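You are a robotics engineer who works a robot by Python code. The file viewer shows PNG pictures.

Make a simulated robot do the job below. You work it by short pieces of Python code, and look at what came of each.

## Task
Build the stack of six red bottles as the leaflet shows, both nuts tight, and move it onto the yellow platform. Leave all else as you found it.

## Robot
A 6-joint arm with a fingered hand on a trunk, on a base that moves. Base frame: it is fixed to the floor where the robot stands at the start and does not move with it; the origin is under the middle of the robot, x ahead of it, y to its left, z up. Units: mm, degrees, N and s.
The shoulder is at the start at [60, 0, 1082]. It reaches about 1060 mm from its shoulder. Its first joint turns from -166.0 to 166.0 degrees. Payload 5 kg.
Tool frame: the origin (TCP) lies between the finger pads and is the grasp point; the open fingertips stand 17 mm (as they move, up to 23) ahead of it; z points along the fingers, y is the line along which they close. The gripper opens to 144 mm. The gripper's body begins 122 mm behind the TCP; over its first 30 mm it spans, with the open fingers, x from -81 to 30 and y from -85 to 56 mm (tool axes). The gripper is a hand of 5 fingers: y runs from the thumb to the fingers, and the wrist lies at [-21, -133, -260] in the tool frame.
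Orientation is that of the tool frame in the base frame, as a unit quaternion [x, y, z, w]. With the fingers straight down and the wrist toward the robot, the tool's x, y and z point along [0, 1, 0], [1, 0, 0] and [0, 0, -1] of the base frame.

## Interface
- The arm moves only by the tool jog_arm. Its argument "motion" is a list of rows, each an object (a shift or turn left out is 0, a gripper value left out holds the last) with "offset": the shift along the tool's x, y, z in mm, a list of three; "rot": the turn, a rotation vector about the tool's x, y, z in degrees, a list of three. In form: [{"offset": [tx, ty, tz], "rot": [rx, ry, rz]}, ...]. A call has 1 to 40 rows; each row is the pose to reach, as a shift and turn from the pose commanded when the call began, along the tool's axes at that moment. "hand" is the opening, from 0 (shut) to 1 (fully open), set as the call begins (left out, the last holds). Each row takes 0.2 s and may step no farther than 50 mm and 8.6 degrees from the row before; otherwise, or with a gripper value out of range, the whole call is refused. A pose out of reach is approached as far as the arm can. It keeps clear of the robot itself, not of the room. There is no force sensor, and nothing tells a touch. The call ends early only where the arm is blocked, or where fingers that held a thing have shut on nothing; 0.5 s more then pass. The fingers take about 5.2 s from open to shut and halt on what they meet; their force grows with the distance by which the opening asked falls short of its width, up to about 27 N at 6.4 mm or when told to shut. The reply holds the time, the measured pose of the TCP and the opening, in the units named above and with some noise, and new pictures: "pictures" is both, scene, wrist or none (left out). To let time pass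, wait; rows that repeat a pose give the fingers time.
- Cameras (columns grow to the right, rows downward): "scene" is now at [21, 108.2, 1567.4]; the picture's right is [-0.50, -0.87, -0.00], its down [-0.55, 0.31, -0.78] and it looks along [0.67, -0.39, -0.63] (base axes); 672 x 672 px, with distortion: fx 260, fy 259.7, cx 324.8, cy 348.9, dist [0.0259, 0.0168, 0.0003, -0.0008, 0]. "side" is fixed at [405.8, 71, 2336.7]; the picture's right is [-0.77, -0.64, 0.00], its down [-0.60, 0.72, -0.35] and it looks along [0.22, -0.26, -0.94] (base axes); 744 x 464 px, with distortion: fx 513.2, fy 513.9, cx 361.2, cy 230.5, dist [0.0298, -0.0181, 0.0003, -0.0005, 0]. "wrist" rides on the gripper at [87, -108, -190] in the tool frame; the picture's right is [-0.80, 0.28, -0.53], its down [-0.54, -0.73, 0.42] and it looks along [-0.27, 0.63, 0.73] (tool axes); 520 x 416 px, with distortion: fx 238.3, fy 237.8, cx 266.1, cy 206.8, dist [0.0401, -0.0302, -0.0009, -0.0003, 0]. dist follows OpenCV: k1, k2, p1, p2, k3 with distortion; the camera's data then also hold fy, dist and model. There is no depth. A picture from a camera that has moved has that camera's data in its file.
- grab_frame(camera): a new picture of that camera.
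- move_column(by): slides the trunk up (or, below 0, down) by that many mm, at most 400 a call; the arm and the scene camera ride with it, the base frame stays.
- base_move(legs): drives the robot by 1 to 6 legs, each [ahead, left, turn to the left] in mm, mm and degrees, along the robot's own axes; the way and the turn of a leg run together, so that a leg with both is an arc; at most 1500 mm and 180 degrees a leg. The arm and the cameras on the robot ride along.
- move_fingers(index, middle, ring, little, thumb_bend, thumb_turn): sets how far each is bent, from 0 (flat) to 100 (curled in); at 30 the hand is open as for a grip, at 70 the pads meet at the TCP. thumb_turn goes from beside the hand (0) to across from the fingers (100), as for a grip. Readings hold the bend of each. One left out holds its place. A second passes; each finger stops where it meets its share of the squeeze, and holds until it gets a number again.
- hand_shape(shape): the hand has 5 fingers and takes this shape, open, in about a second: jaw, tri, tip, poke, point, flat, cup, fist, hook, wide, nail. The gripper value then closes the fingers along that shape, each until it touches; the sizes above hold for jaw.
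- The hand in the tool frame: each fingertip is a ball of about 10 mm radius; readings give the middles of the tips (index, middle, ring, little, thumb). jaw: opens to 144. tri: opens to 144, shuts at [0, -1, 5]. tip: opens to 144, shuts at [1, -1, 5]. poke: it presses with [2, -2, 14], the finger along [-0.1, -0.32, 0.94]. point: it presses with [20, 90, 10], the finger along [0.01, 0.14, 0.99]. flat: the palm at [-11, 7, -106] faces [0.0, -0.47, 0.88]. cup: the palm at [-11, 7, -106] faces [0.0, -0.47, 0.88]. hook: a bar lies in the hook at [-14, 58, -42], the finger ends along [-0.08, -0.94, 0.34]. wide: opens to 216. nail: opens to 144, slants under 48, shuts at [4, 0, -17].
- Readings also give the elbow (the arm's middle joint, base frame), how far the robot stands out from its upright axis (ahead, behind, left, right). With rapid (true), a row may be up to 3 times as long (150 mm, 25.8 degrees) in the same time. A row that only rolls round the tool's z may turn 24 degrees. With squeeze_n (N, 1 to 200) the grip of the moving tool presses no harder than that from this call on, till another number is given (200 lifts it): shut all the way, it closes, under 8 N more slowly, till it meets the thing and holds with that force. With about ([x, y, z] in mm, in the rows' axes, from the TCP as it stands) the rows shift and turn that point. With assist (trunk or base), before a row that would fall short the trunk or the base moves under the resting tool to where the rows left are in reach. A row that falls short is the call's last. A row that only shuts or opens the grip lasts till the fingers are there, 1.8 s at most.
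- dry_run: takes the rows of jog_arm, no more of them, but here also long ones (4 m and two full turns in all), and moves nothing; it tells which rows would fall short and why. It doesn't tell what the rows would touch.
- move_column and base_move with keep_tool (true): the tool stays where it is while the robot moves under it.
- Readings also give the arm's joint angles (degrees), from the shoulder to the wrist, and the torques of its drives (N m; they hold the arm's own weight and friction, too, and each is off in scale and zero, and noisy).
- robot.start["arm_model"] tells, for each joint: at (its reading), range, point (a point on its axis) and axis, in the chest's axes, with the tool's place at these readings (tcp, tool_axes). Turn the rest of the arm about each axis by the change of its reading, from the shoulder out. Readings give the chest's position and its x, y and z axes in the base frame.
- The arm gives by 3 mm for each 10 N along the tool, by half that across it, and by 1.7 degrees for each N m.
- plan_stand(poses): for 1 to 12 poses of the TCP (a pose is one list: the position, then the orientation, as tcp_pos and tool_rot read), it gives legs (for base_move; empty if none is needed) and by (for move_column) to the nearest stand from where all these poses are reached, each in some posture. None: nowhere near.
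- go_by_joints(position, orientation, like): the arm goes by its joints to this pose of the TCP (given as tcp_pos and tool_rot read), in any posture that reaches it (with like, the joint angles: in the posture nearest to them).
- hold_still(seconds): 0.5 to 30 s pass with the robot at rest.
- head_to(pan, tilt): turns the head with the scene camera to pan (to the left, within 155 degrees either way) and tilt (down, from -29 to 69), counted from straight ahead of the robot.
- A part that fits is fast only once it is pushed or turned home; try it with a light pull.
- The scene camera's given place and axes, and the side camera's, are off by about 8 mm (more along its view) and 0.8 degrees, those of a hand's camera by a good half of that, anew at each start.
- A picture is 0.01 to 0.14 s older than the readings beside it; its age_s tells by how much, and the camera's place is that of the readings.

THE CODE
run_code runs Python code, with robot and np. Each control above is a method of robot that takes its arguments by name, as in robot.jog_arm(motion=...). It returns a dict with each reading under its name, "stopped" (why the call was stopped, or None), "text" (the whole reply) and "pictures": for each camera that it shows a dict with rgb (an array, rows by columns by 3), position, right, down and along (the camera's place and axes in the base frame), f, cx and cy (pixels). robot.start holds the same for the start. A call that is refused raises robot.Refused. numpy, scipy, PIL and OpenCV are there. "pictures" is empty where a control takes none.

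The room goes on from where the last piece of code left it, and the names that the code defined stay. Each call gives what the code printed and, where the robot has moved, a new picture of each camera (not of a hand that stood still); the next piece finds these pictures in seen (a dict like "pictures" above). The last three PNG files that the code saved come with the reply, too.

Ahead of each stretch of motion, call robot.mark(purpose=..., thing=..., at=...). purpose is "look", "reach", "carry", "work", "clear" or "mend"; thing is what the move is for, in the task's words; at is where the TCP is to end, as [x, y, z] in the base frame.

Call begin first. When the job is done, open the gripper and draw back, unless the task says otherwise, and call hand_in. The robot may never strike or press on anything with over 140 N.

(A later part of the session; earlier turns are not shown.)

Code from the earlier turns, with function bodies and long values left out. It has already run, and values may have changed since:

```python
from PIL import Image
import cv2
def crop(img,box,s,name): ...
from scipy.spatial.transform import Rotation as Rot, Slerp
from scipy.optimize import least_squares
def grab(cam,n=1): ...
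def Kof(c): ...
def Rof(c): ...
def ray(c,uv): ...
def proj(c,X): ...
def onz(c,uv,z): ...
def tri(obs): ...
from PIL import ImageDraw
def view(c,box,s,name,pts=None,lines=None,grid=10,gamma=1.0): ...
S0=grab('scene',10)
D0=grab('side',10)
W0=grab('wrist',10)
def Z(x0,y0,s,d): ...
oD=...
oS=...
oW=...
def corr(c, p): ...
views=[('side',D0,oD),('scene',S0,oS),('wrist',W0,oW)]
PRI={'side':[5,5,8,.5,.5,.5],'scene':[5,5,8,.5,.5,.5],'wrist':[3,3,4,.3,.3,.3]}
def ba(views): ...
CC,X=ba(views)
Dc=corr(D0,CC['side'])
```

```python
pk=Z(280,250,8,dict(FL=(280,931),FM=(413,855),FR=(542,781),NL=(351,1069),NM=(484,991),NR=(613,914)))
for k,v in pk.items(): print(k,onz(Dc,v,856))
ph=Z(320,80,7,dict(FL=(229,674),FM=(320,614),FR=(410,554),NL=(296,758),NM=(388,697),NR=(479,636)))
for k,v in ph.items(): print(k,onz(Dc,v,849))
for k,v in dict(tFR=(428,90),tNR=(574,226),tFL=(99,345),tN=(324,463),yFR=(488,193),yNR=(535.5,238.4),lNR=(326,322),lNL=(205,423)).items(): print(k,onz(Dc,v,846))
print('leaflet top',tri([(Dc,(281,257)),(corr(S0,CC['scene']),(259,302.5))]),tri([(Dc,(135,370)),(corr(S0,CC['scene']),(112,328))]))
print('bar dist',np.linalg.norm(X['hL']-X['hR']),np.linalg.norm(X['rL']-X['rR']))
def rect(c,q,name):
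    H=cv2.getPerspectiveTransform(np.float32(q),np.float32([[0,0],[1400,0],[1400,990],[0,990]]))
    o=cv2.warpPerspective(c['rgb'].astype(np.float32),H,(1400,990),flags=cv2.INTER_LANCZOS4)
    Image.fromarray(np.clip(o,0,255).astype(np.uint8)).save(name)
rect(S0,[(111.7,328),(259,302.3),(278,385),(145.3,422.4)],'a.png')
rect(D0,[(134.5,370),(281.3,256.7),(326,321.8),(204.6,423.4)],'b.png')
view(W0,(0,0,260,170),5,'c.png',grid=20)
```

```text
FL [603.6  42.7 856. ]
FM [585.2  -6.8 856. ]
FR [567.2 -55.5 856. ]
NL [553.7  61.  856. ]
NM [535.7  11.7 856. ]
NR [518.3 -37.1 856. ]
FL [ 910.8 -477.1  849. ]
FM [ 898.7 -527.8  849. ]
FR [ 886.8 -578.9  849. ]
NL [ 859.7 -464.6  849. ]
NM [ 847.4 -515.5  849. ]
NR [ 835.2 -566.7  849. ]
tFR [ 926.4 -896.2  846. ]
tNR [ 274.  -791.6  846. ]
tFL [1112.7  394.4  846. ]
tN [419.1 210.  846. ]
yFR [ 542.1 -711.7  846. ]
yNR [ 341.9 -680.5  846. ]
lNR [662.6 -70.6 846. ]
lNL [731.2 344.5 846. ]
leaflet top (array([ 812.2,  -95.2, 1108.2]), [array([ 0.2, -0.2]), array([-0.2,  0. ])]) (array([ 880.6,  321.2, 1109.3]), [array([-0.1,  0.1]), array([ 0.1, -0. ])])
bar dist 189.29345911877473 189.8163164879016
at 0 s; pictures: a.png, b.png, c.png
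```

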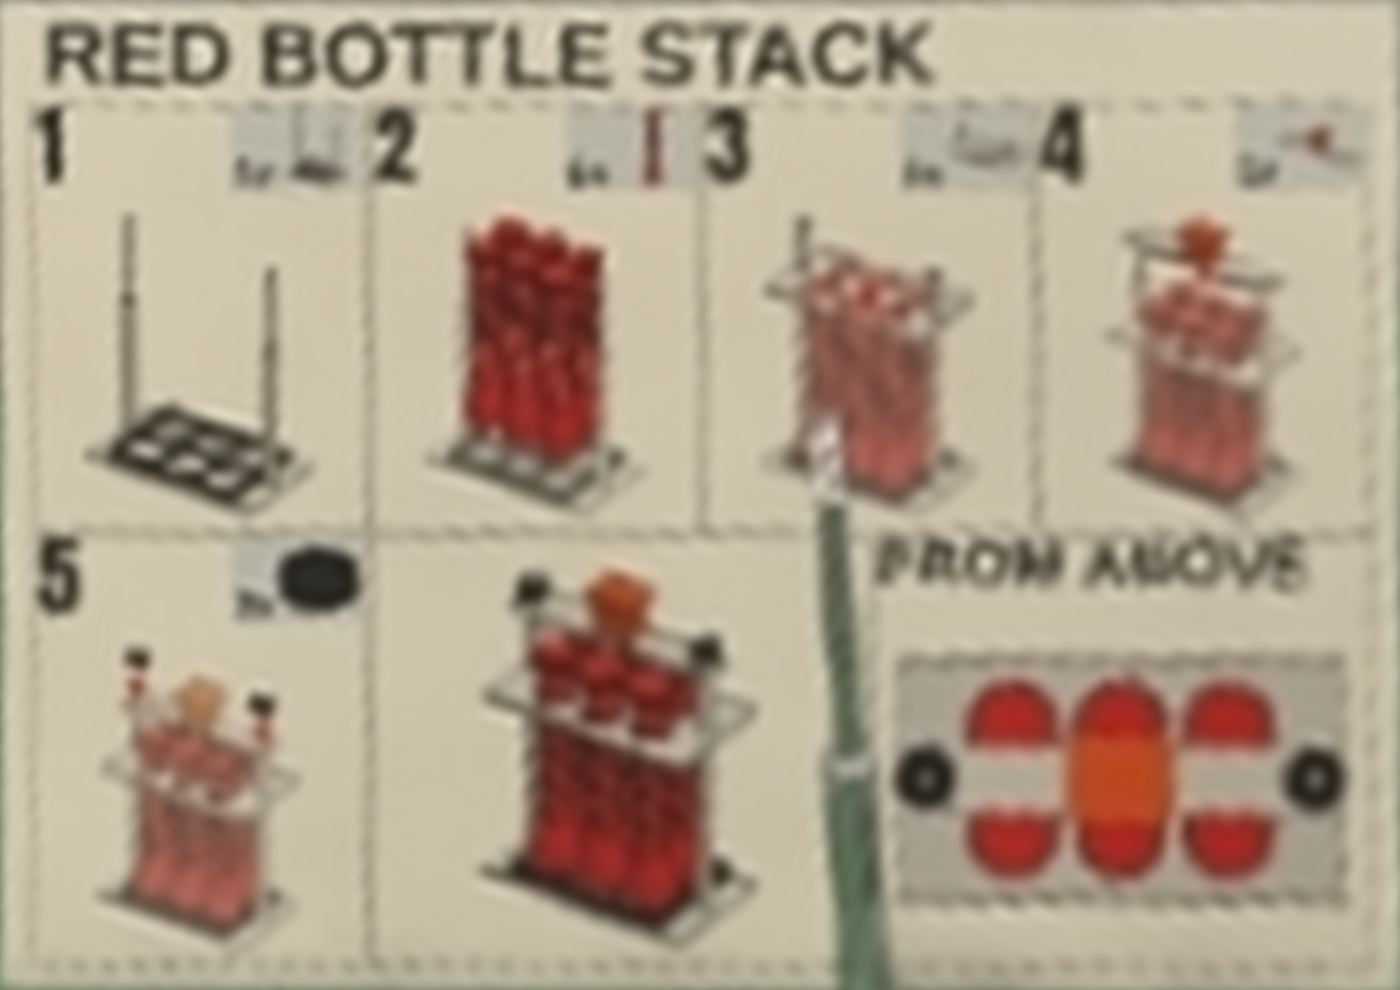

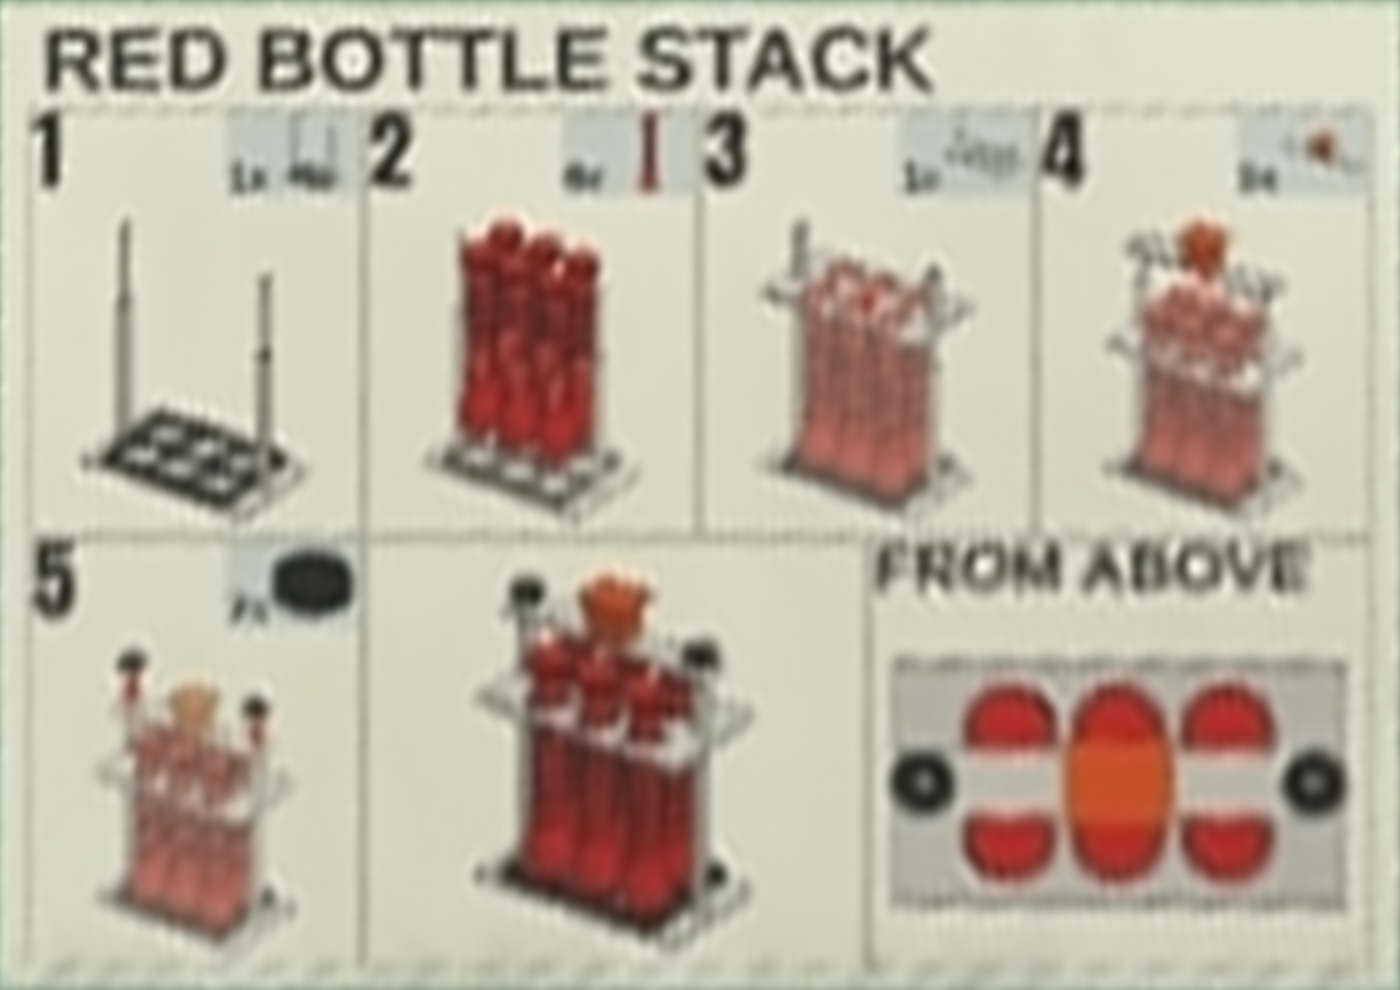

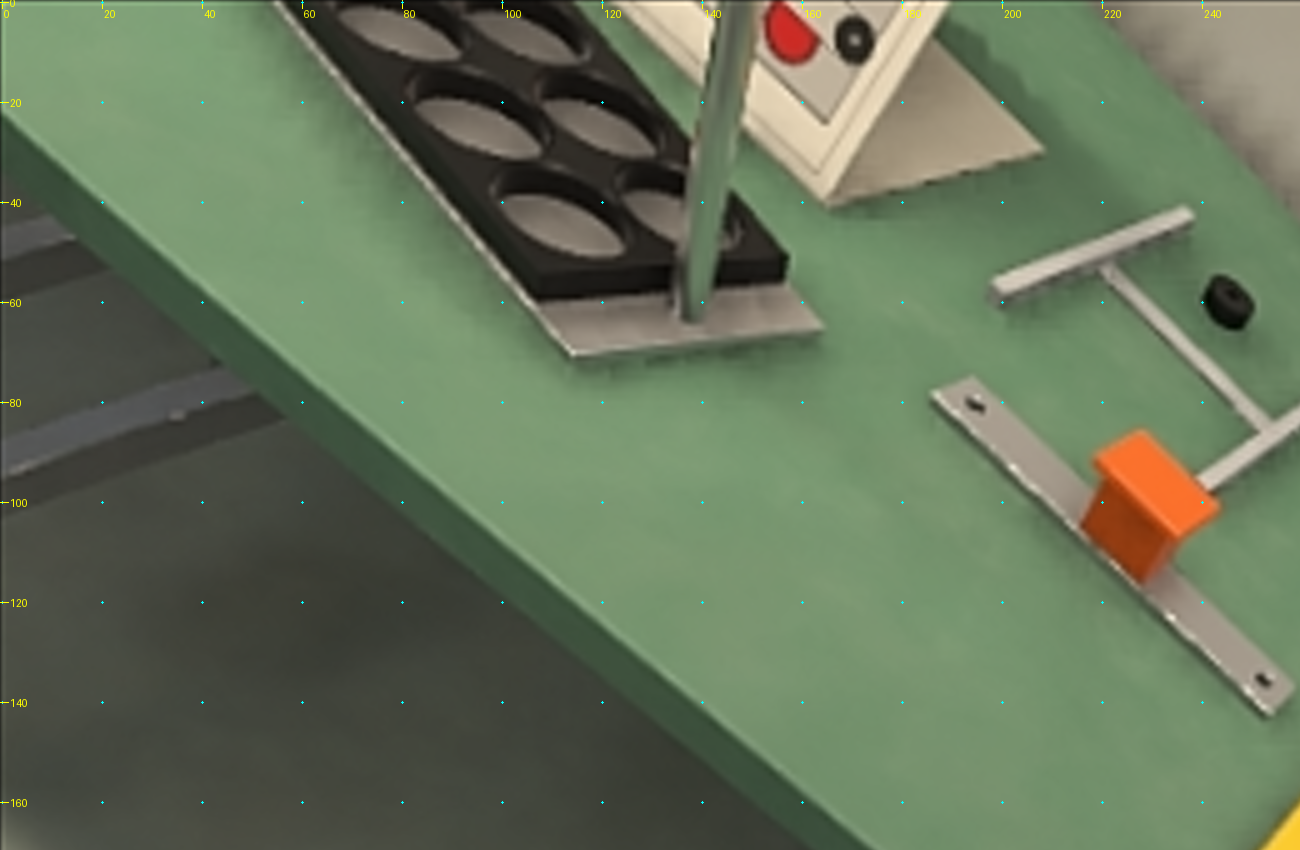

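```python
AM=robot.start['arm_model'];JI=[0,1,3,4,5,6]
def fk(q):
    R=np.eye(3);t=np.zeros(3)
    for i in JI:
        a=np.array(AM['axis'][i]);a=a/np.linalg.norm(a);p=np.array(AM['point'][i])
        Ri=Rot.from_rotvec(a*np.radians(q[i]-AM['at'][i])).as_matrix()
        t=R@(p-Ri@p)+t;R=R@Ri
    return R@np.array(AM['tcp'])+t,R@np.array(AM['tool_axes']).T
LO=np.array([AM['range'][i][0] for i in JI]);HI=np.array([AM['range'][i][1] for i in JI])
def ik(p,R,q0,chest):
    def f(x):
        q=np.zeros(7);q[JI]=x;pp,RR=fk(q)
        return np.r_[pp+chest-p,200*Rot.from_matrix(RR@R.T).as_rotvec()]
    s=least_squares(f,np.clip(np.array(q0,float)[JI],LO+.01,HI-.01),bounds=(LO,HI),xtol=1e-5,ftol=1e-5)
    q=np.zeros(7);q[JI]=s.x
    return q,np.linalg.norm(s.fun)
RD=np.array([[0,1,0],[1,0,0],[0,0,-1.]]).T
def Ry(yaw): return Rot.from_euler('z',yaw,degrees=True).as_matrix()@RD
r=robot.grab_frame(camera='wrist');print(r.keys());print(r['text'])
Sc=corr(S0,CC['scene'])
view(D0,(340,380,580,464),5,'a.png')
view(S0,(200,470,520,672),4,'b.png',grid=20)
for ch in ([70,-340,1180],[70,-340,1082]):
  ch=np.array(ch,float);print(ch)
  for n,p,y in [('B',[772,-784,1160],-30),('B',[772,-784,1160],-60),('E',[630,-696,1080],-30),('stack',[560,3,1080],-20),('stack',[600,43,1160],25),('stack',[600,43,1160],-60),('sL',[895,-429,900],-13),('n1',[844,-236,860],0)]:
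    q,e=ik(np.array(p,float),Ry(y),[0,30,0,80,-30,60,-30],ch);print(n,y,q,round(e,1))
```

```text
dict_keys(['stopped', 'text', 'taken', 'pictures'])
taken
[  70. -340. 1180.]
B -30 [ 37.6  35.9   0.   62.9  -7.2  52.1 -24.4] 0.0
B -60 [ 31.4  36.2   0.   62.3 -37.6  58.6  22.4] 0.0
E -30 [ 39.6  12.1   0.  108.8   8.1  26.7 -28.1] 0.0
stack -20 [-51.1  10.4   0.  111.  -61.7  63.6  79.4] 0.0
stack 25 [-40.6   5.6   0.  105.  -26.9  40.   16. ] 0.0
stack -60 [-51.7  30.    0.   71.8 -71.5 113.8  76.9] 0.0
sL -13 [  7.3  48.3   0.   80.3 -17.7  17.2  13.3] 0.0
n1 0 [ -8.1  46.    0.   91.8 -43.5   8.4  45.5] 0.0
[  70. -340. 1082.]
B -30 [ 37.6  37.5   0.   46.6 -13.8  69.6 -28. ] 0.0
B -60 [ 31.4  38.    0.   45.8 -39.8  75.4  10.8] 0.0
E -30 [ 39.6   7.    0.  100.8  -0.9  41.8 -26.5] 0.0
stack -20 [-51.1   5.1   0.  103.  -60.4  75.8  65. ] 0.0
stack 25 [-40.6   3.3   0.   94.  -27.4  55.4   6.5] 0.0
stack -60 [-51.7  30.2   0.   58.  -83.3 131.6  58.5] 0.0
sL -13 [  7.3  40.2   0.   79.1 -15.4  27.8   5.2] 0.0
n1 0 [ -8.   36.2   0.   92.2 -22.7  18.   19.5] 0.0
at 0 s; pictures: a.png, b.png
```

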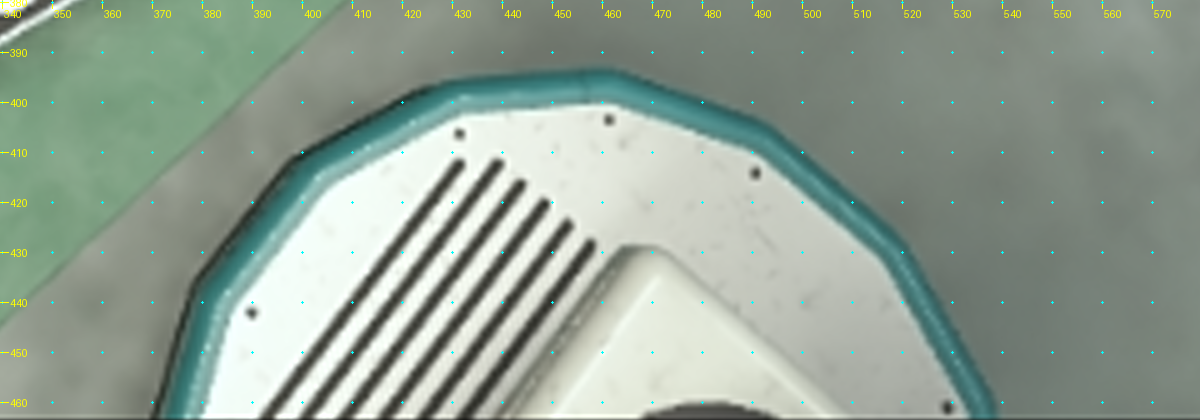

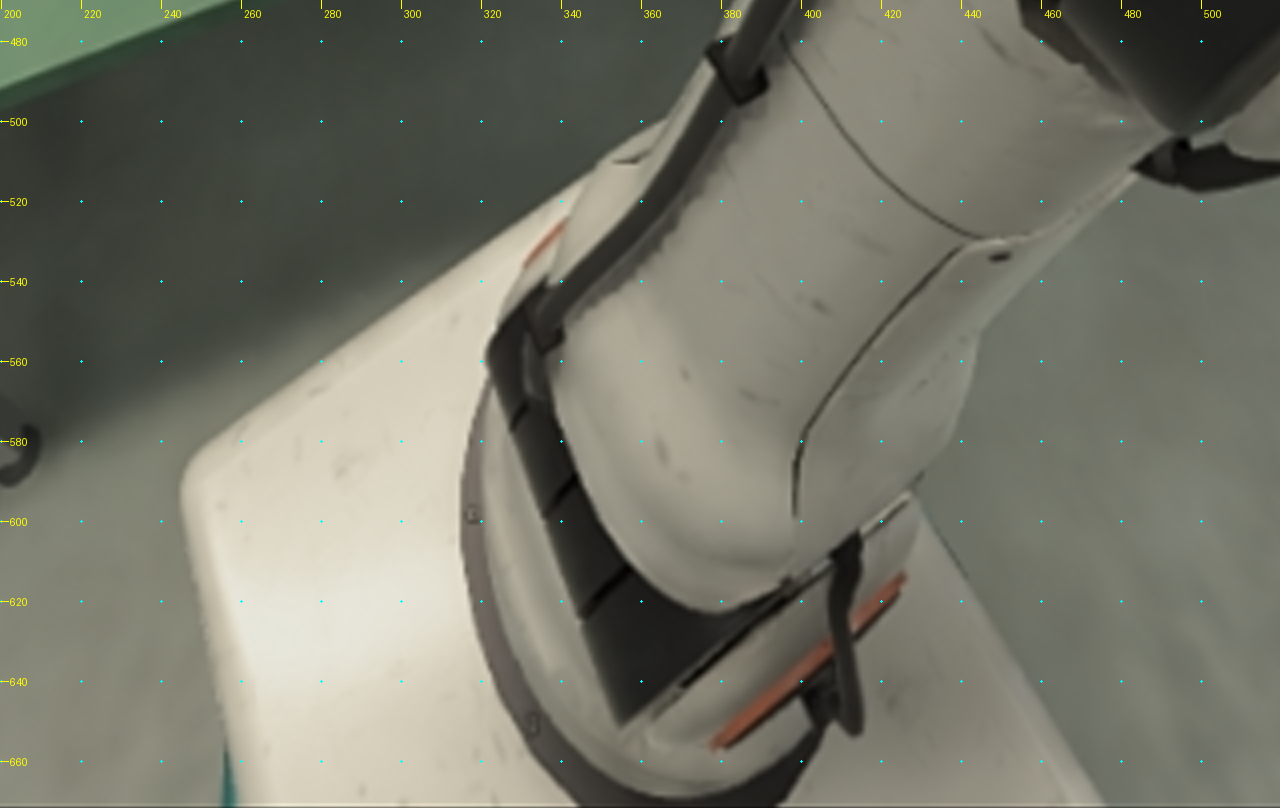

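```python
robot.mark(purpose='reach',thing='red bottles in the tray',at=[157,-783,1057])
r=robot.base_move(legs=[[73,-336,-8]]);print(r['text'])
r=robot.head_to(pan=5,tilt=45)
r1=r
r=robot.hand_shape(shape='tri');print(r['text']);print(r1['tcp_pos'],r1['tool_rot'])
```

```text
time_s: 2.3
tcp_pos: [155.8, -782.3, 1056.1]
tool_rot: [0.754, 0.657, 0.002, 0.0]
finger_gap: 143.8
shape: jaw
bend: [30.0, 30.0, 30.0, 30.0, 30.0, 97.0]
fingertips: [[9.1, 80.4, 5.0], [-15.5, 82.1, 5.7], [-39.2, 81.5, 0.6], [-61.2, 80.2, -26.0], [0.0, -83.0, 3.3]]
joint angles: [93.3, 1.8, 0.0, 110.2, 12.5, 88.8, -132.2]
joint torques: [-0.01, -12.44, -0.24, -20.3, 2.39, 1.89, -0.13]
elbow: [100.6, -400.0, 1434.1]
trunk travel left (down, up): [-491.0, 99.0]
robot x, y, heading: [49.6, -341.5, -8.0]
stands out: [319.0, 319.0, 319.0, 512.0]
chest position: [48.8, -340.8, 1081.6]
chest axes: [[0.9904, -0.1384, 0.0004], [0.1384, 0.9904, 0.0003], [-0.0004, -0.0002, 1.0]]
head pan, tilt: [-29.8, 39.0]
time_s: 4.6
tcp_pos: [155.8, -783.9, 1055.4]
tool_rot: [0.754, 0.657, 0.001, 0.0]
finger_gap: 143.5
shape: tri
bend: [30.0, 30.0, 92.0, 92.0, 31.0, 97.0]
fingertips: [[12.8, 81.3, 5.7], [-13.4, 82.1, 6.1], [-35.8, -10.7, -72.4], [-51.7, -13.2, -79.0], [0.0, -83.0, 3.3]]
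joint angles: [93.3, 1.8, 0.0, 110.2, 12.5, 88.7, -132.2]
joint torques: [-0.21, -13.22, -0.29, -19.66, 2.27, 1.89, -0.1]
elbow: [99.8, -399.3, 1432.9]
trunk travel left (down, up): [-491.0, 99.0]
robot x, y, heading: [49.6, -341.6, -8.0]
stands out: [319.0, 319.0, 319.0, 513.0]
chest position: [48.8, -341.3, 1081.6]
chest axes: [[0.9904, -0.1384, 0.0004], [0.1384, 0.9904, 0.0007], [-0.0004, -0.0006, 1.0]]
head pan, tilt: [4.9, 44.9]
[155.9, -783.9, 1055.2] [0.754, 0.657, 0.002, 0.0]
at 5 s; pictures: scene, wrist, side
```

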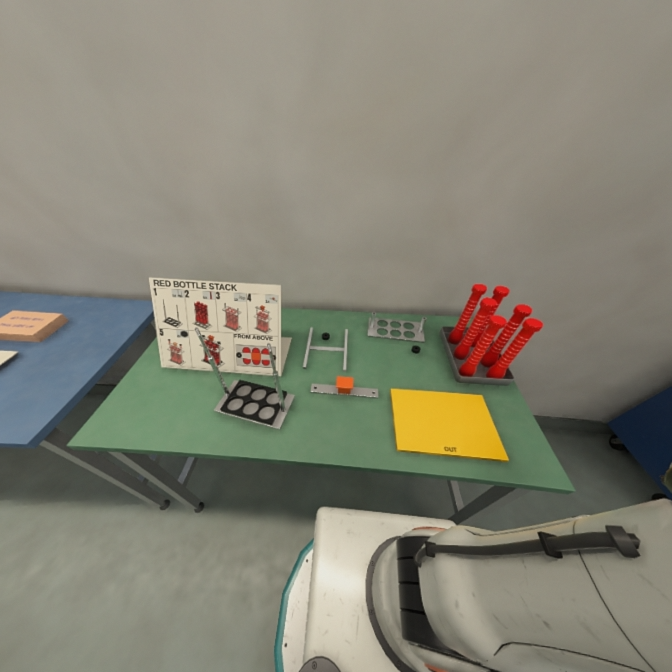

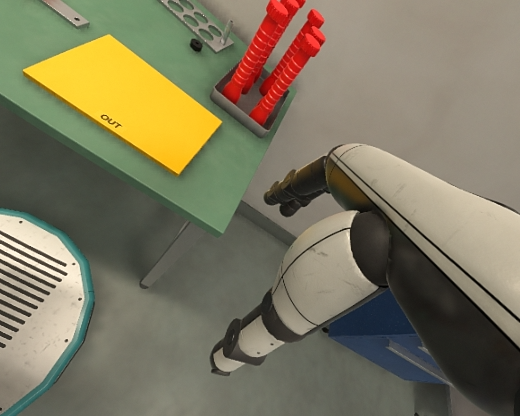

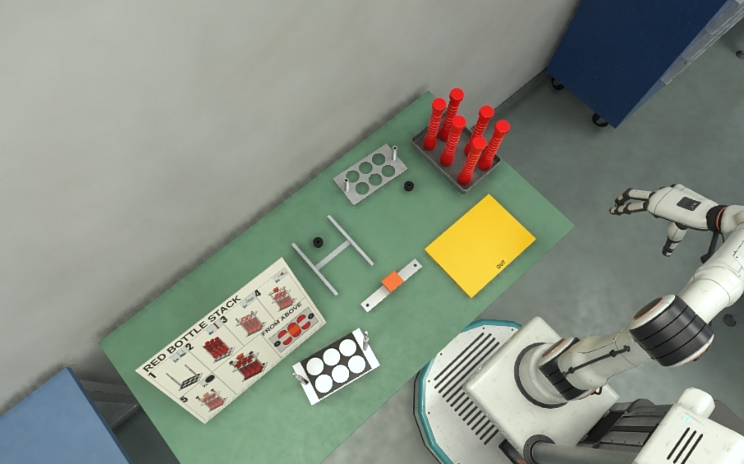

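```python
S1=grab('scene',10);W1=grab('wrist',10)
fr=[robot.grab_frame(camera='wrist')['pictures']['wrist'] for _ in range(4)]
for f in fr: print(f['position'],f['along'].tolist())
view(S1,(190,315,390,440),7,'a.png')
view(S1,(355,275,555,470),7,'b.png')
view(W1,(10,0,340,190),4,'c.png')
```

```text
[  61.6 -682.8 1244.3] [0.5836, -0.3509, -0.7323]
[  61.6 -682.8 1244.3] [0.5836, -0.3509, -0.7323]
[  61.6 -682.8 1244.3] [0.5836, -0.3509, -0.7323]
[  61.6 -682.8 1244.3] [0.5836, -0.3509, -0.7323]
at 5 s; pictures: a.png, b.png, c.png
```

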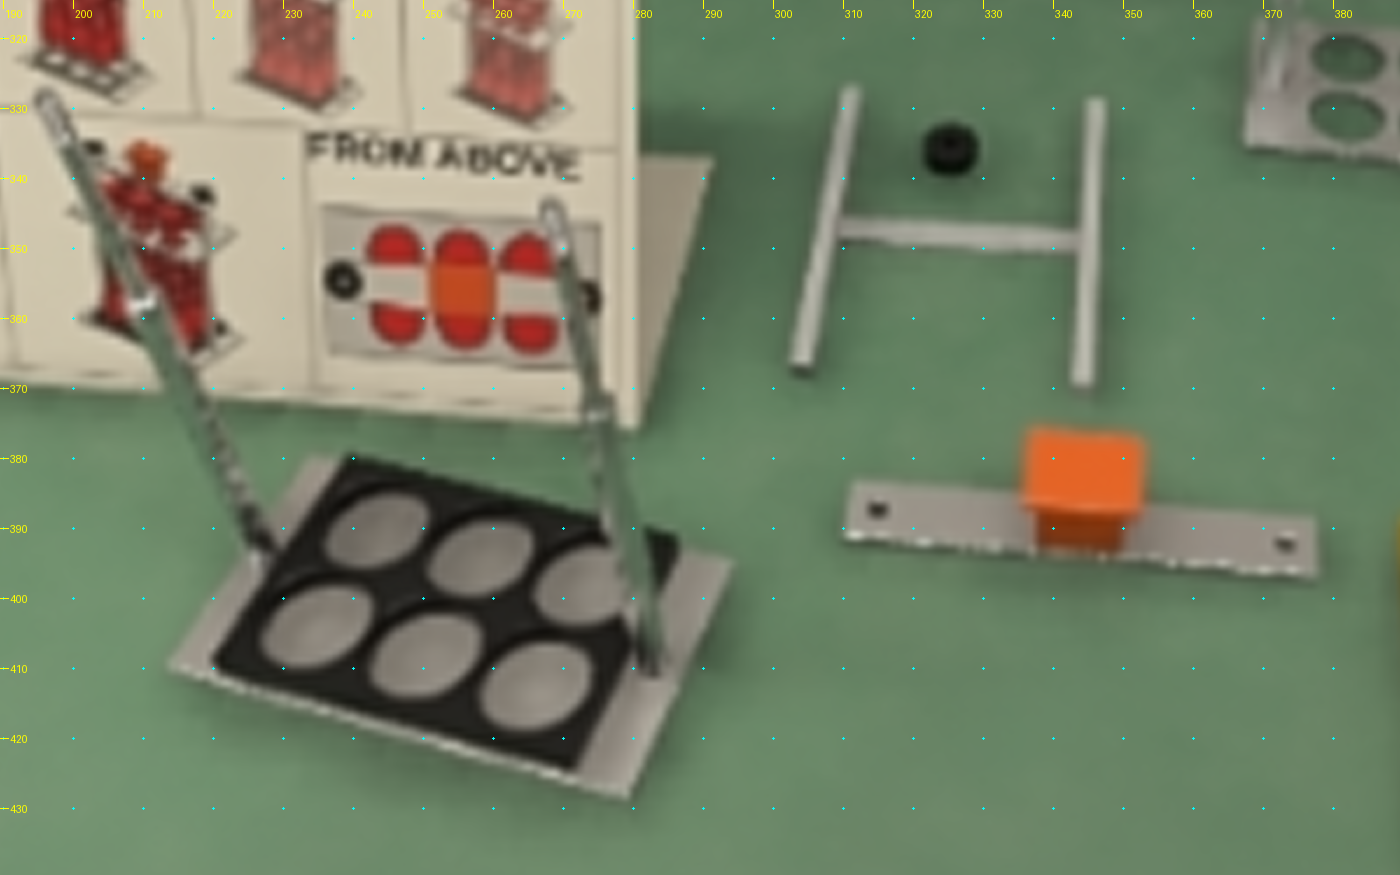

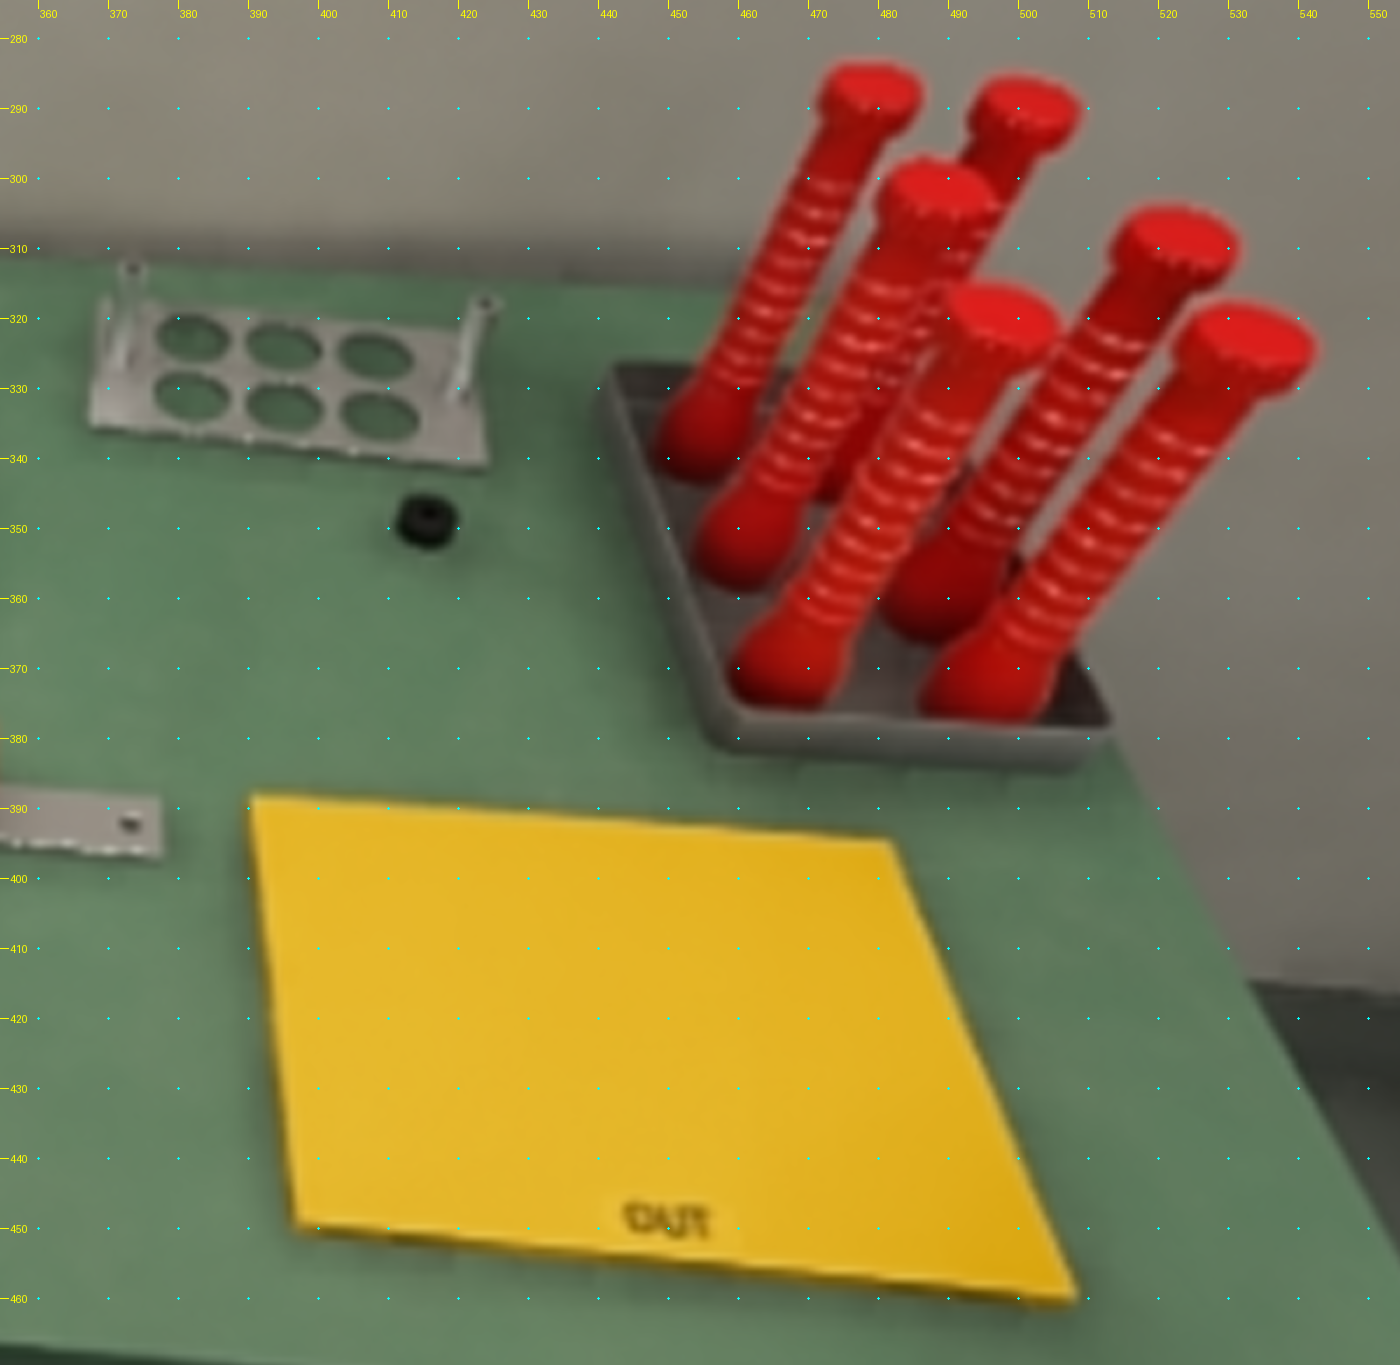

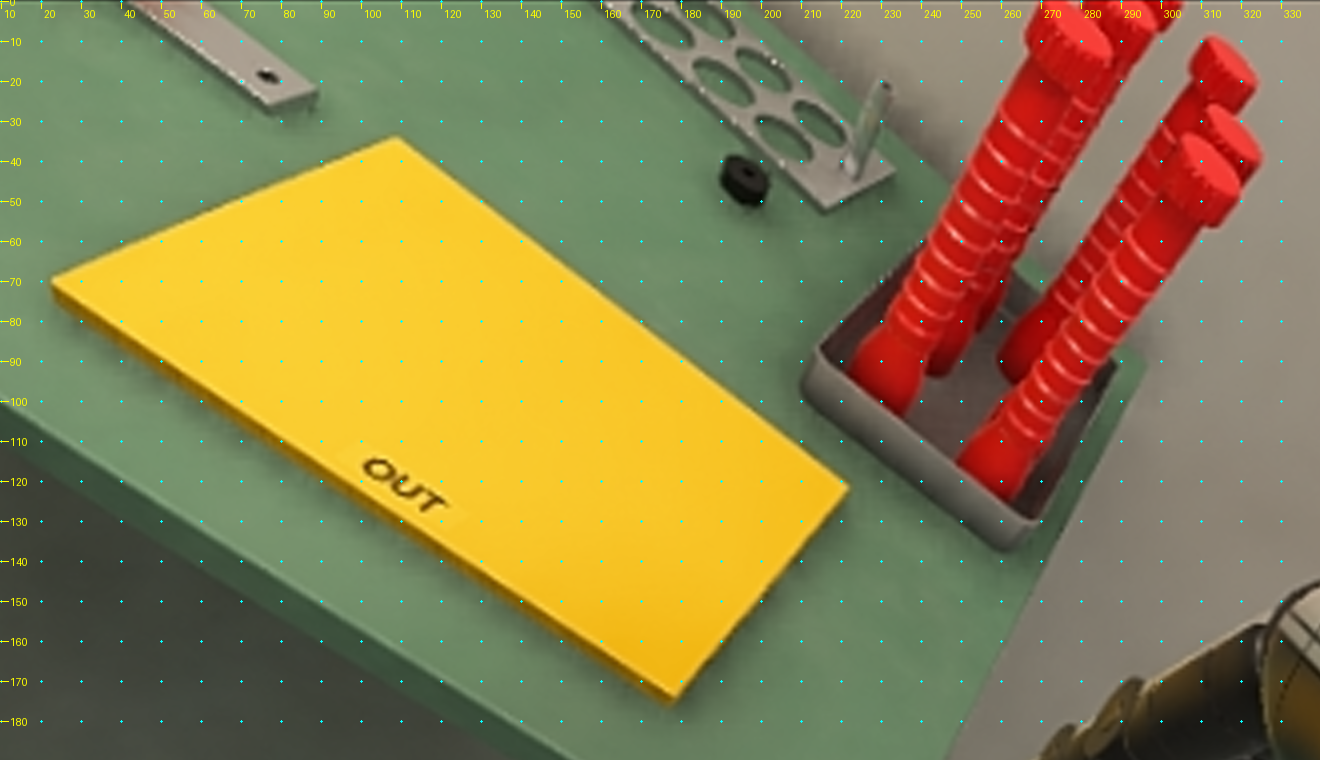

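```python
oS1={**Z(190,315,7,dict(bNL=(166,666),bNR=(628,797),bFR=(735,560),bFL=(312,456),hL=(877,510),hR=(1286,544),oFL=(1028,427),oFR=(1147,435),oNR=(1143,511),oNL=(1022,503),rR=(550,207),rL=(44,97),H1=(852,86),H2=(1096,99),H3=(1083,383),H4=(800,363),n1=(950,150))),
 **Z(355,275,7,dict(pNL=(88,426),pNR=(490,466),sL=(132,269),sR=(485,303),n2=(427,521),yFL=(251,793),yFR=(892,840),yNR=(1080,1298),yNL=(296,1221),A=(873,86),B=(1029,101),C=(941,187),D=(1181,236),E=(1002,315),F=(1251,338)))}
oW1=Z(10,0,4,dict(hR=(268,76),pNR=(826,208),pFR=(896,170),sR=(886,87),n2=(745,180),yFL=(397,136),yNL=(50,281),yNR=(675,698),yFR=(851,487),E=(1081,33),F=(1211,165),B=(1231,60),D=(1235,132)))
oD.update(Z(280,70,5,dict(yFR=(1045,618),yNR=(1282,845))))
views+= [('scene',S1,oS1),('wrist',W1,oW1)]
CC,X=ba(views)
for k in CC: print(k,np.round(CC[k],2).tolist())
for k in X: print(k,X[k],[np.round(proj(corr(c,CC[n]),X[k])-o[k],1).tolist() for n,c,o in views if k in o])
Dc=corr(D0,CC['side'])
for c,rr in ((W0,robot.start),(W1,r)):
    R=Rot.from_quat(rr['tool_rot']).as_matrix()
    print(R.T@(c['position']-rr['tcp_pos']),np.round(R.T@Rof(c),4).tolist())
```

```text
rms 0.6443522664975555
side [-0.25, -2.67, -1.7, 0.13, -0.11, -0.65]
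scene [8.42, 5.41, 4.57, -1.06, 0.06, 0.34]
wrist [3.97, 1.48, -2.02, 0.13, -0.4, -0.34]
A [ 792.4 -722.1 1084.8] [[-0.0, -0.0], [0.0, 0.0], [-0.4, 0.1], [0.1, -0.1]]
B [ 774.3 -782.6 1084.7] [[0.1, -0.1], [-0.0, 0.1], [-0.5, 0.1], [-0.0, 0.1], [0.3, -0.2]]
C [ 714.6 -713.2 1084.7] [[-0.0, -0.2], [0.3, 0.1], [-0.2, 0.1]]
D [ 674.9 -791.6 1084.7] [[0.1, -0.1], [0.1, 0.0], [-0.2, -0.3], [0.1, -0.0], [-0.1, 0.1]]
E [ 632.  -697.6 1084.4] [[-0.1, -0.5], [0.2, -0.1], [-0.2, 1.0], [0.3, -0.2], [-0.3, -0.9]]
F [ 612.7 -780.9 1084.5] [[0.1, 0.2], [0.0, -0.1], [-0.0, 0.0], [-0.1, -0.3], [0.0, -0.0]]
H1 [ 893.6 -179.8  857.4] [[0.0, -0.3], [-0.1, 0.0], [-0.2, 0.0], [0.0, 0.2]]
H2 [ 873.3 -318.9  857.5] [[-0.1, -0.4], [-0.1, -0.0], [-0.4, 0.2], [0.0, 0.2]]
H3 [ 667.9 -288.5  857.2] [[0.2, 0.2], [0.0, -0.1], [-0.0, -0.4]]
H4 [ 687.5 -149.4  857.1] [[0.1, 0.3], [0.4, -0.2], [0.0, 0.0]]
bFL [648.1  84.1 851.9] [[0.0, -0.1], [-0.1, 0.1]]
bFR [ 574.6 -119.7  853.7] [[0.0, 0.0], [0.1, 0.0], [0.1, -0.2], [0.1, 0.1]]
bNL [535.9 124.6 853.9] [[-0.1, -0.3], [0.1, 0.3], [-0.1, 0.0]]
bNR [462.6 -78.9 853.8] [[-0.1, 0.1], [-0.1, 0.1], [-0.1, 0.2], [0.2, -0.3]]
hL [ 599.5 -184.8  854. ] [[-0.0, 0.1], [-0.0, -0.2], [-0.1, 0.3], [-0.0, -0.3]]
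hR [ 569.3 -371.2  853.9] [[0.2, 0.1], [-0.0, -0.2], [-0.0, -0.0], [-0.0, -0.3], [-0.1, 0.1]]
n1 [ 839.7 -233.3  856.5] [[-0.0, 0.1], [-0.0, -0.2], [-0.2, 0.3], [0.0, -0.2]]
n2 [ 747.8 -561.5  856.4] [[0.0, 0.3], [0.0, 0.0], [0.2, -0.0], [-0.2, -0.1], [0.1, -0.0]]
oFL [ 609.5 -255.9  895.7] [[-0.0, -0.3], [-0.0, -0.0], [-0.3, -0.1], [0.2, 0.2]]
oFR [ 600.4 -306.9  897.6] [[0.0, 0.1], [-0.2, -0.3], [0.3, 0.2], [-0.4, 0.1]]
oNL [ 569.  -249.1  894.2] [[-0.1, -0.5], [0.4, 0.5], [-0.1, -0.2], [0.0, 0.1]]
oNR [ 559.6 -299.7  895.3] [[-0.1, -0.2], [0.1, 0.4], [0.6, -0.1], [-0.5, 0.4]]
pFL [ 950.7 -424.4  851.3] [[0.0, 0.1], [0.0, -0.4]]
pFR [ 901.4 -634.8  852.3] [[-0.1, 0.4], [0.4, -0.0]]
pNL [ 838.3 -398.9  851.3] [[0.1, 0.0], [0.2, 0.2], [-0.1, -0.6], [0.2, -0.3]]
pNR [ 790.8 -609.6  851.4] [[-0.2, 0.2], [-0.0, 0.1], [0.6, 0.3], [-0.4, 0.1], [0.2, 0.0]]
rL [ 587.9   91.7 1132.9] [[0.1, 0.1], [-0.5, -0.6], [0.3, 0.4]]
rR [ 523.7  -85.9 1134. ] [[0.1, 0.1], [-0.3, -0.0], [0.3, -0.0]]
sL [ 892.3 -425.1  917.6] [[-0.1, 0.2], [-0.1, 0.1], [0.3, 0.0], [0.1, 0.0]]
sR [ 849.9 -608.8  917.7] [[-0.1, 0.2], [-0.2, -0.1], [0.3, 0.2], [-0.2, 0.1], [0.1, -0.0]]
yFL [ 579.8 -428.7  856.6] [[-0.1, -0.1], [0.0, 0.1], [0.2, -0.2], [-0.0, 0.1], [-0.2, 0.3]]
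yFR [ 539.2 -706.9  856.4] [[0.1, 0.1], [-0.3, 0.0], [0.2, -0.0]]
yNL [ 382.3 -399.7  856.4] [[-0.1, -0.2], [0.4, -0.4], [0.2, -0.0], [-0.5, 0.3]]
yNR [ 340.9 -677.5  856.9] [[0.1, -0.0], [-0.1, 0.1], [0.1, -0.0]]
[  87.5 -108.5 -188.6] [[-0.7963, -0.5426, -0.2674], [0.2831, -0.7249, 0.628], [-0.5346, 0.4244, 0.7308]]
[  87.5 -106.9 -188.9] [[-0.7971, -0.5407, -0.2689], [0.2826, -0.7275, 0.6252], [-0.5337, 0.4223, 0.7327]]
at 5 s; pictures: none, as the robot has not moved
```

```python
CMD={'p':np.array([155.8,-783.5,1055.5]),'R':Ry(-7.95)}
LAST={'r':r};LOG=[]
def pose(r): return np.array(r['tcp_pos'],float),Rot.from_quat(r['tool_rot']).as_matrix()
def plan(wps,v=200,w=32,tb=0.6):
    # wps: (p,R[,v]); constant-speed segments, corners and ends blended over tb seconds
    ps=[CMD['p']];Rs=[CMD['R']];T=[0.]
    for wp in wps:
        p=np.array(wp[0],float);R=Rs[-1] if wp[1] is None else wp[1];vv=wp[2] if len(wp)>2 else v
        a=np.degrees(Rot.from_matrix(R@Rs[-1].T).magnitude())
        T.append(T[-1]+max(np.linalg.norm(p-ps[-1])/vv,a/w,0.02));ps.append(p);Rs.append(R)
    n=int(np.ceil((T[-1]+tb)/0.2-1e-6));out=[]
    for k in range(1,n+1):
        t=(T[-1]+tb)*k/n;ts=np.linspace(t-tb,t,41);p=ps[0].copy();R=Rs[0].copy()
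        for i in range(len(wps)):
            s=np.mean(np.clip((ts-T[i])/(T[i+1]-T[i]),0,1))
            p+=s*(ps[i+1]-ps[i]);R=Rot.from_rotvec(s*Rot.from_matrix(Rs[i+1]@Rs[i].T).as_rotvec()).as_matrix()@R
        out.append((p,R))
    return out
def rows_of(path):
    return [{'offset':[float(x) for x in CMD['R'].T@(p-CMD['p'])],'rot':[float(x) for x in np.degrees(Rot.from_matrix(CMD['R'].T@R).as_rotvec())]} for p,R in path]
def report(r):
    p,R=pose(r)
    print('t',r['time_s'],'stopped',r['stopped'],'tcp',p,'err',p-CMD['p'],'roterr',np.round(np.degrees(Rot.from_matrix(R@CMD['R'].T).as_rotvec()),2).tolist(),'gap',r['finger_gap'])
    print('  q',r['joint angles'],'tq',r['joint torques'],'chest',r['chest position']);print('  tips',r['fingertips'],'bend',r['bend'])
def run(path,**kw):
    r=robot.jog_arm(motion=rows_of(path),**kw)
    if r['stopped']:
        print(r['text']);CMD['p'],CMD['R']=pose(r)
    else: CMD['p'],CMD['R']=path[-1][0].copy(),path[-1][1].copy()
    LAST['r']=r;LOG.append((CMD['p'].copy(),CMD['R'].copy(),r));report(r);return r
def go(wps,v=200,w=32,tb=0.6,**kw): return run(plan(wps,v,w,tb),**kw)
def dry(wps,v=200,w=32,tb=0.6):
    pa=plan(wps,v,w,tb);print(len(pa),robot.dry_run(motion=rows_of(pa))['text']);return pa
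def grip(h,n=1,**kw): return run([(CMD['p'],CMD['R'])]*n,hand=h,**kw)
tg=[632,-698,1125]
wps=[([330,-750,1130],Ry(-15)),([610,-702,1145],Ry(-25)),(tg,None,100)]
dry(wps)
robot.mark(purpose='reach',thing='first red bottle',at=[632,-698,1080])
r=go(wps,hand=0.46)
W2=grab('wrist',6);r2=r
view(W2,(130,150,370,370),5,'a.png',pts=proj(corr(W2,CC['wrist']),np.array([X[k] for k in 'ABCDEF'])))
```

```text
17 every row is in reach
fingertips at the last pose, as now bent (base frame): [[712.0, -719.0, 1122.0], [702.0, -743.0, 1121.0], [608.0, -725.0, 1199.0], [598.0, -738.0, 1207.0], [558.0, -662.0, 1124.0]]
t 9.0 stopped None tcp [ 633.8 -697.2 1125.7] err [1.8 0.8 0.7] roterr [0.19, 0.12, -0.07] gap 65.8
  q [30.5, 8.8, 0.0, 91.9, -1.7, 51.1, -32.6] tq [-0.08, -17.36, -0.21, -24.14, 0.65, -2.15, -0.12] chest [50.2, -340.3, 1082.5]
  tips [[11.4, 43.2, 6.5], [-13.0, 43.3, 5.6], [-34.1, -10.5, -77.8], [-51.4, -10.6, -87.3], [-0.1, -44.7, 4.6]] bend [51.0, 52.0, 95.0, 96.0, 52.0, 100.0]
at 9 s; pictures: scene, wrist, side, a.png
```

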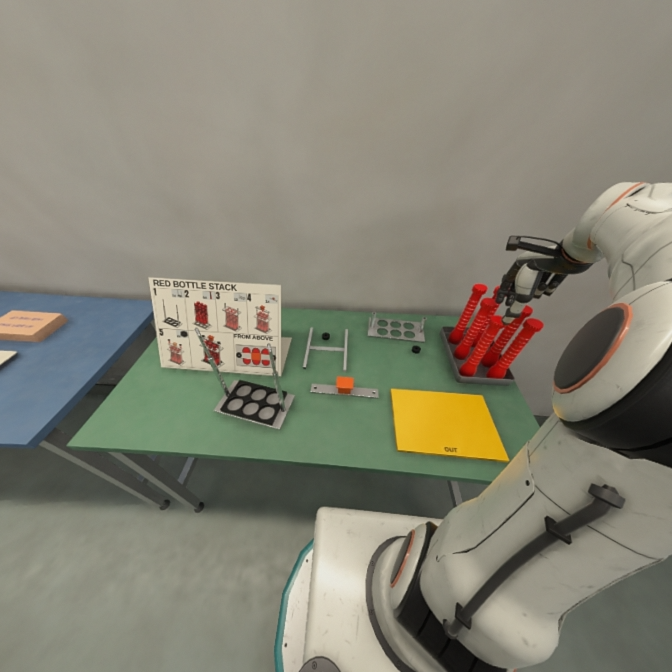

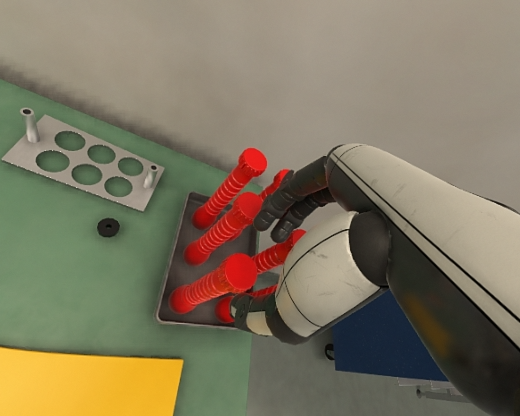

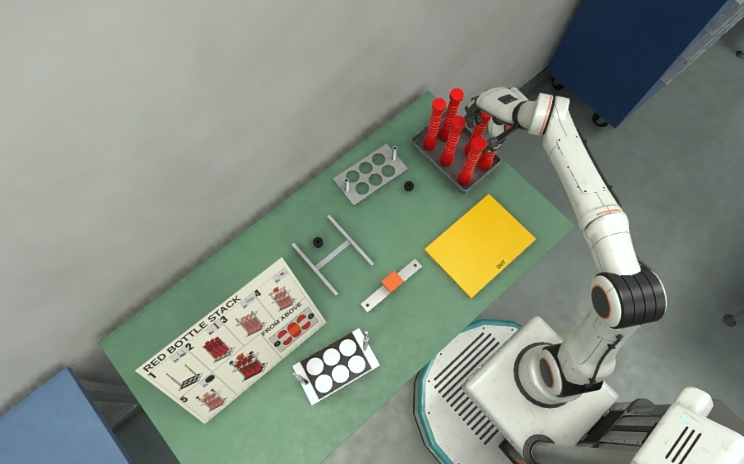

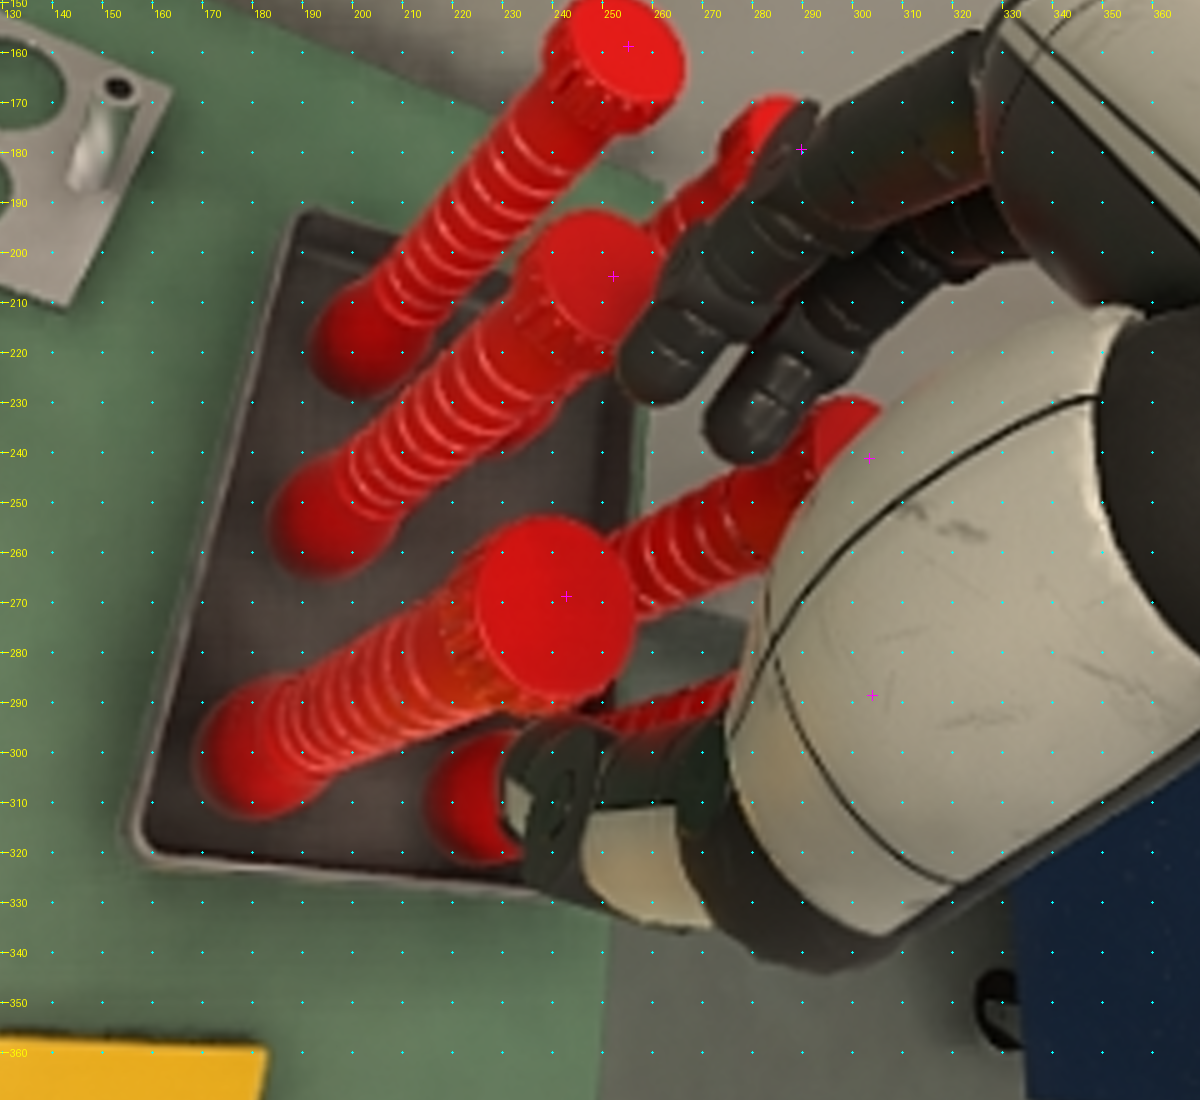

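```python
def tipsW(r):
    p,R=pose(r);return p+np.array(r['fingertips'])@R.T
view(W2,(0,95,280,245),5,'a.png')
view(W0,(190,170,330,390),5,'b.png',pts=proj(W0,tipsW(robot.start)),gamma=.7)
S2=grab('scene',6);D2=grab('side',6)
view(S2,(460,230,570,340),8,'c.png',pts=proj(corr(S2,CC['scene']),tipsW(r2)),gamma=.7)
print(proj(W2,tipsW(r2)),Z(130,150,5,dict(i=(657,368),m=(747,423),t=(551,770))))
```

```text
[[264.6 220.8]
 [282.7 232. ]
 [354.1 265.5]
 [381.8 273.9]
 [247.  305.2]] {'i': array([261. , 223.2]), 'm': array([279. , 234.2]), 't': array([239.8, 303.6])}
at 9 s; pictures: a.png, b.png, c.png
```

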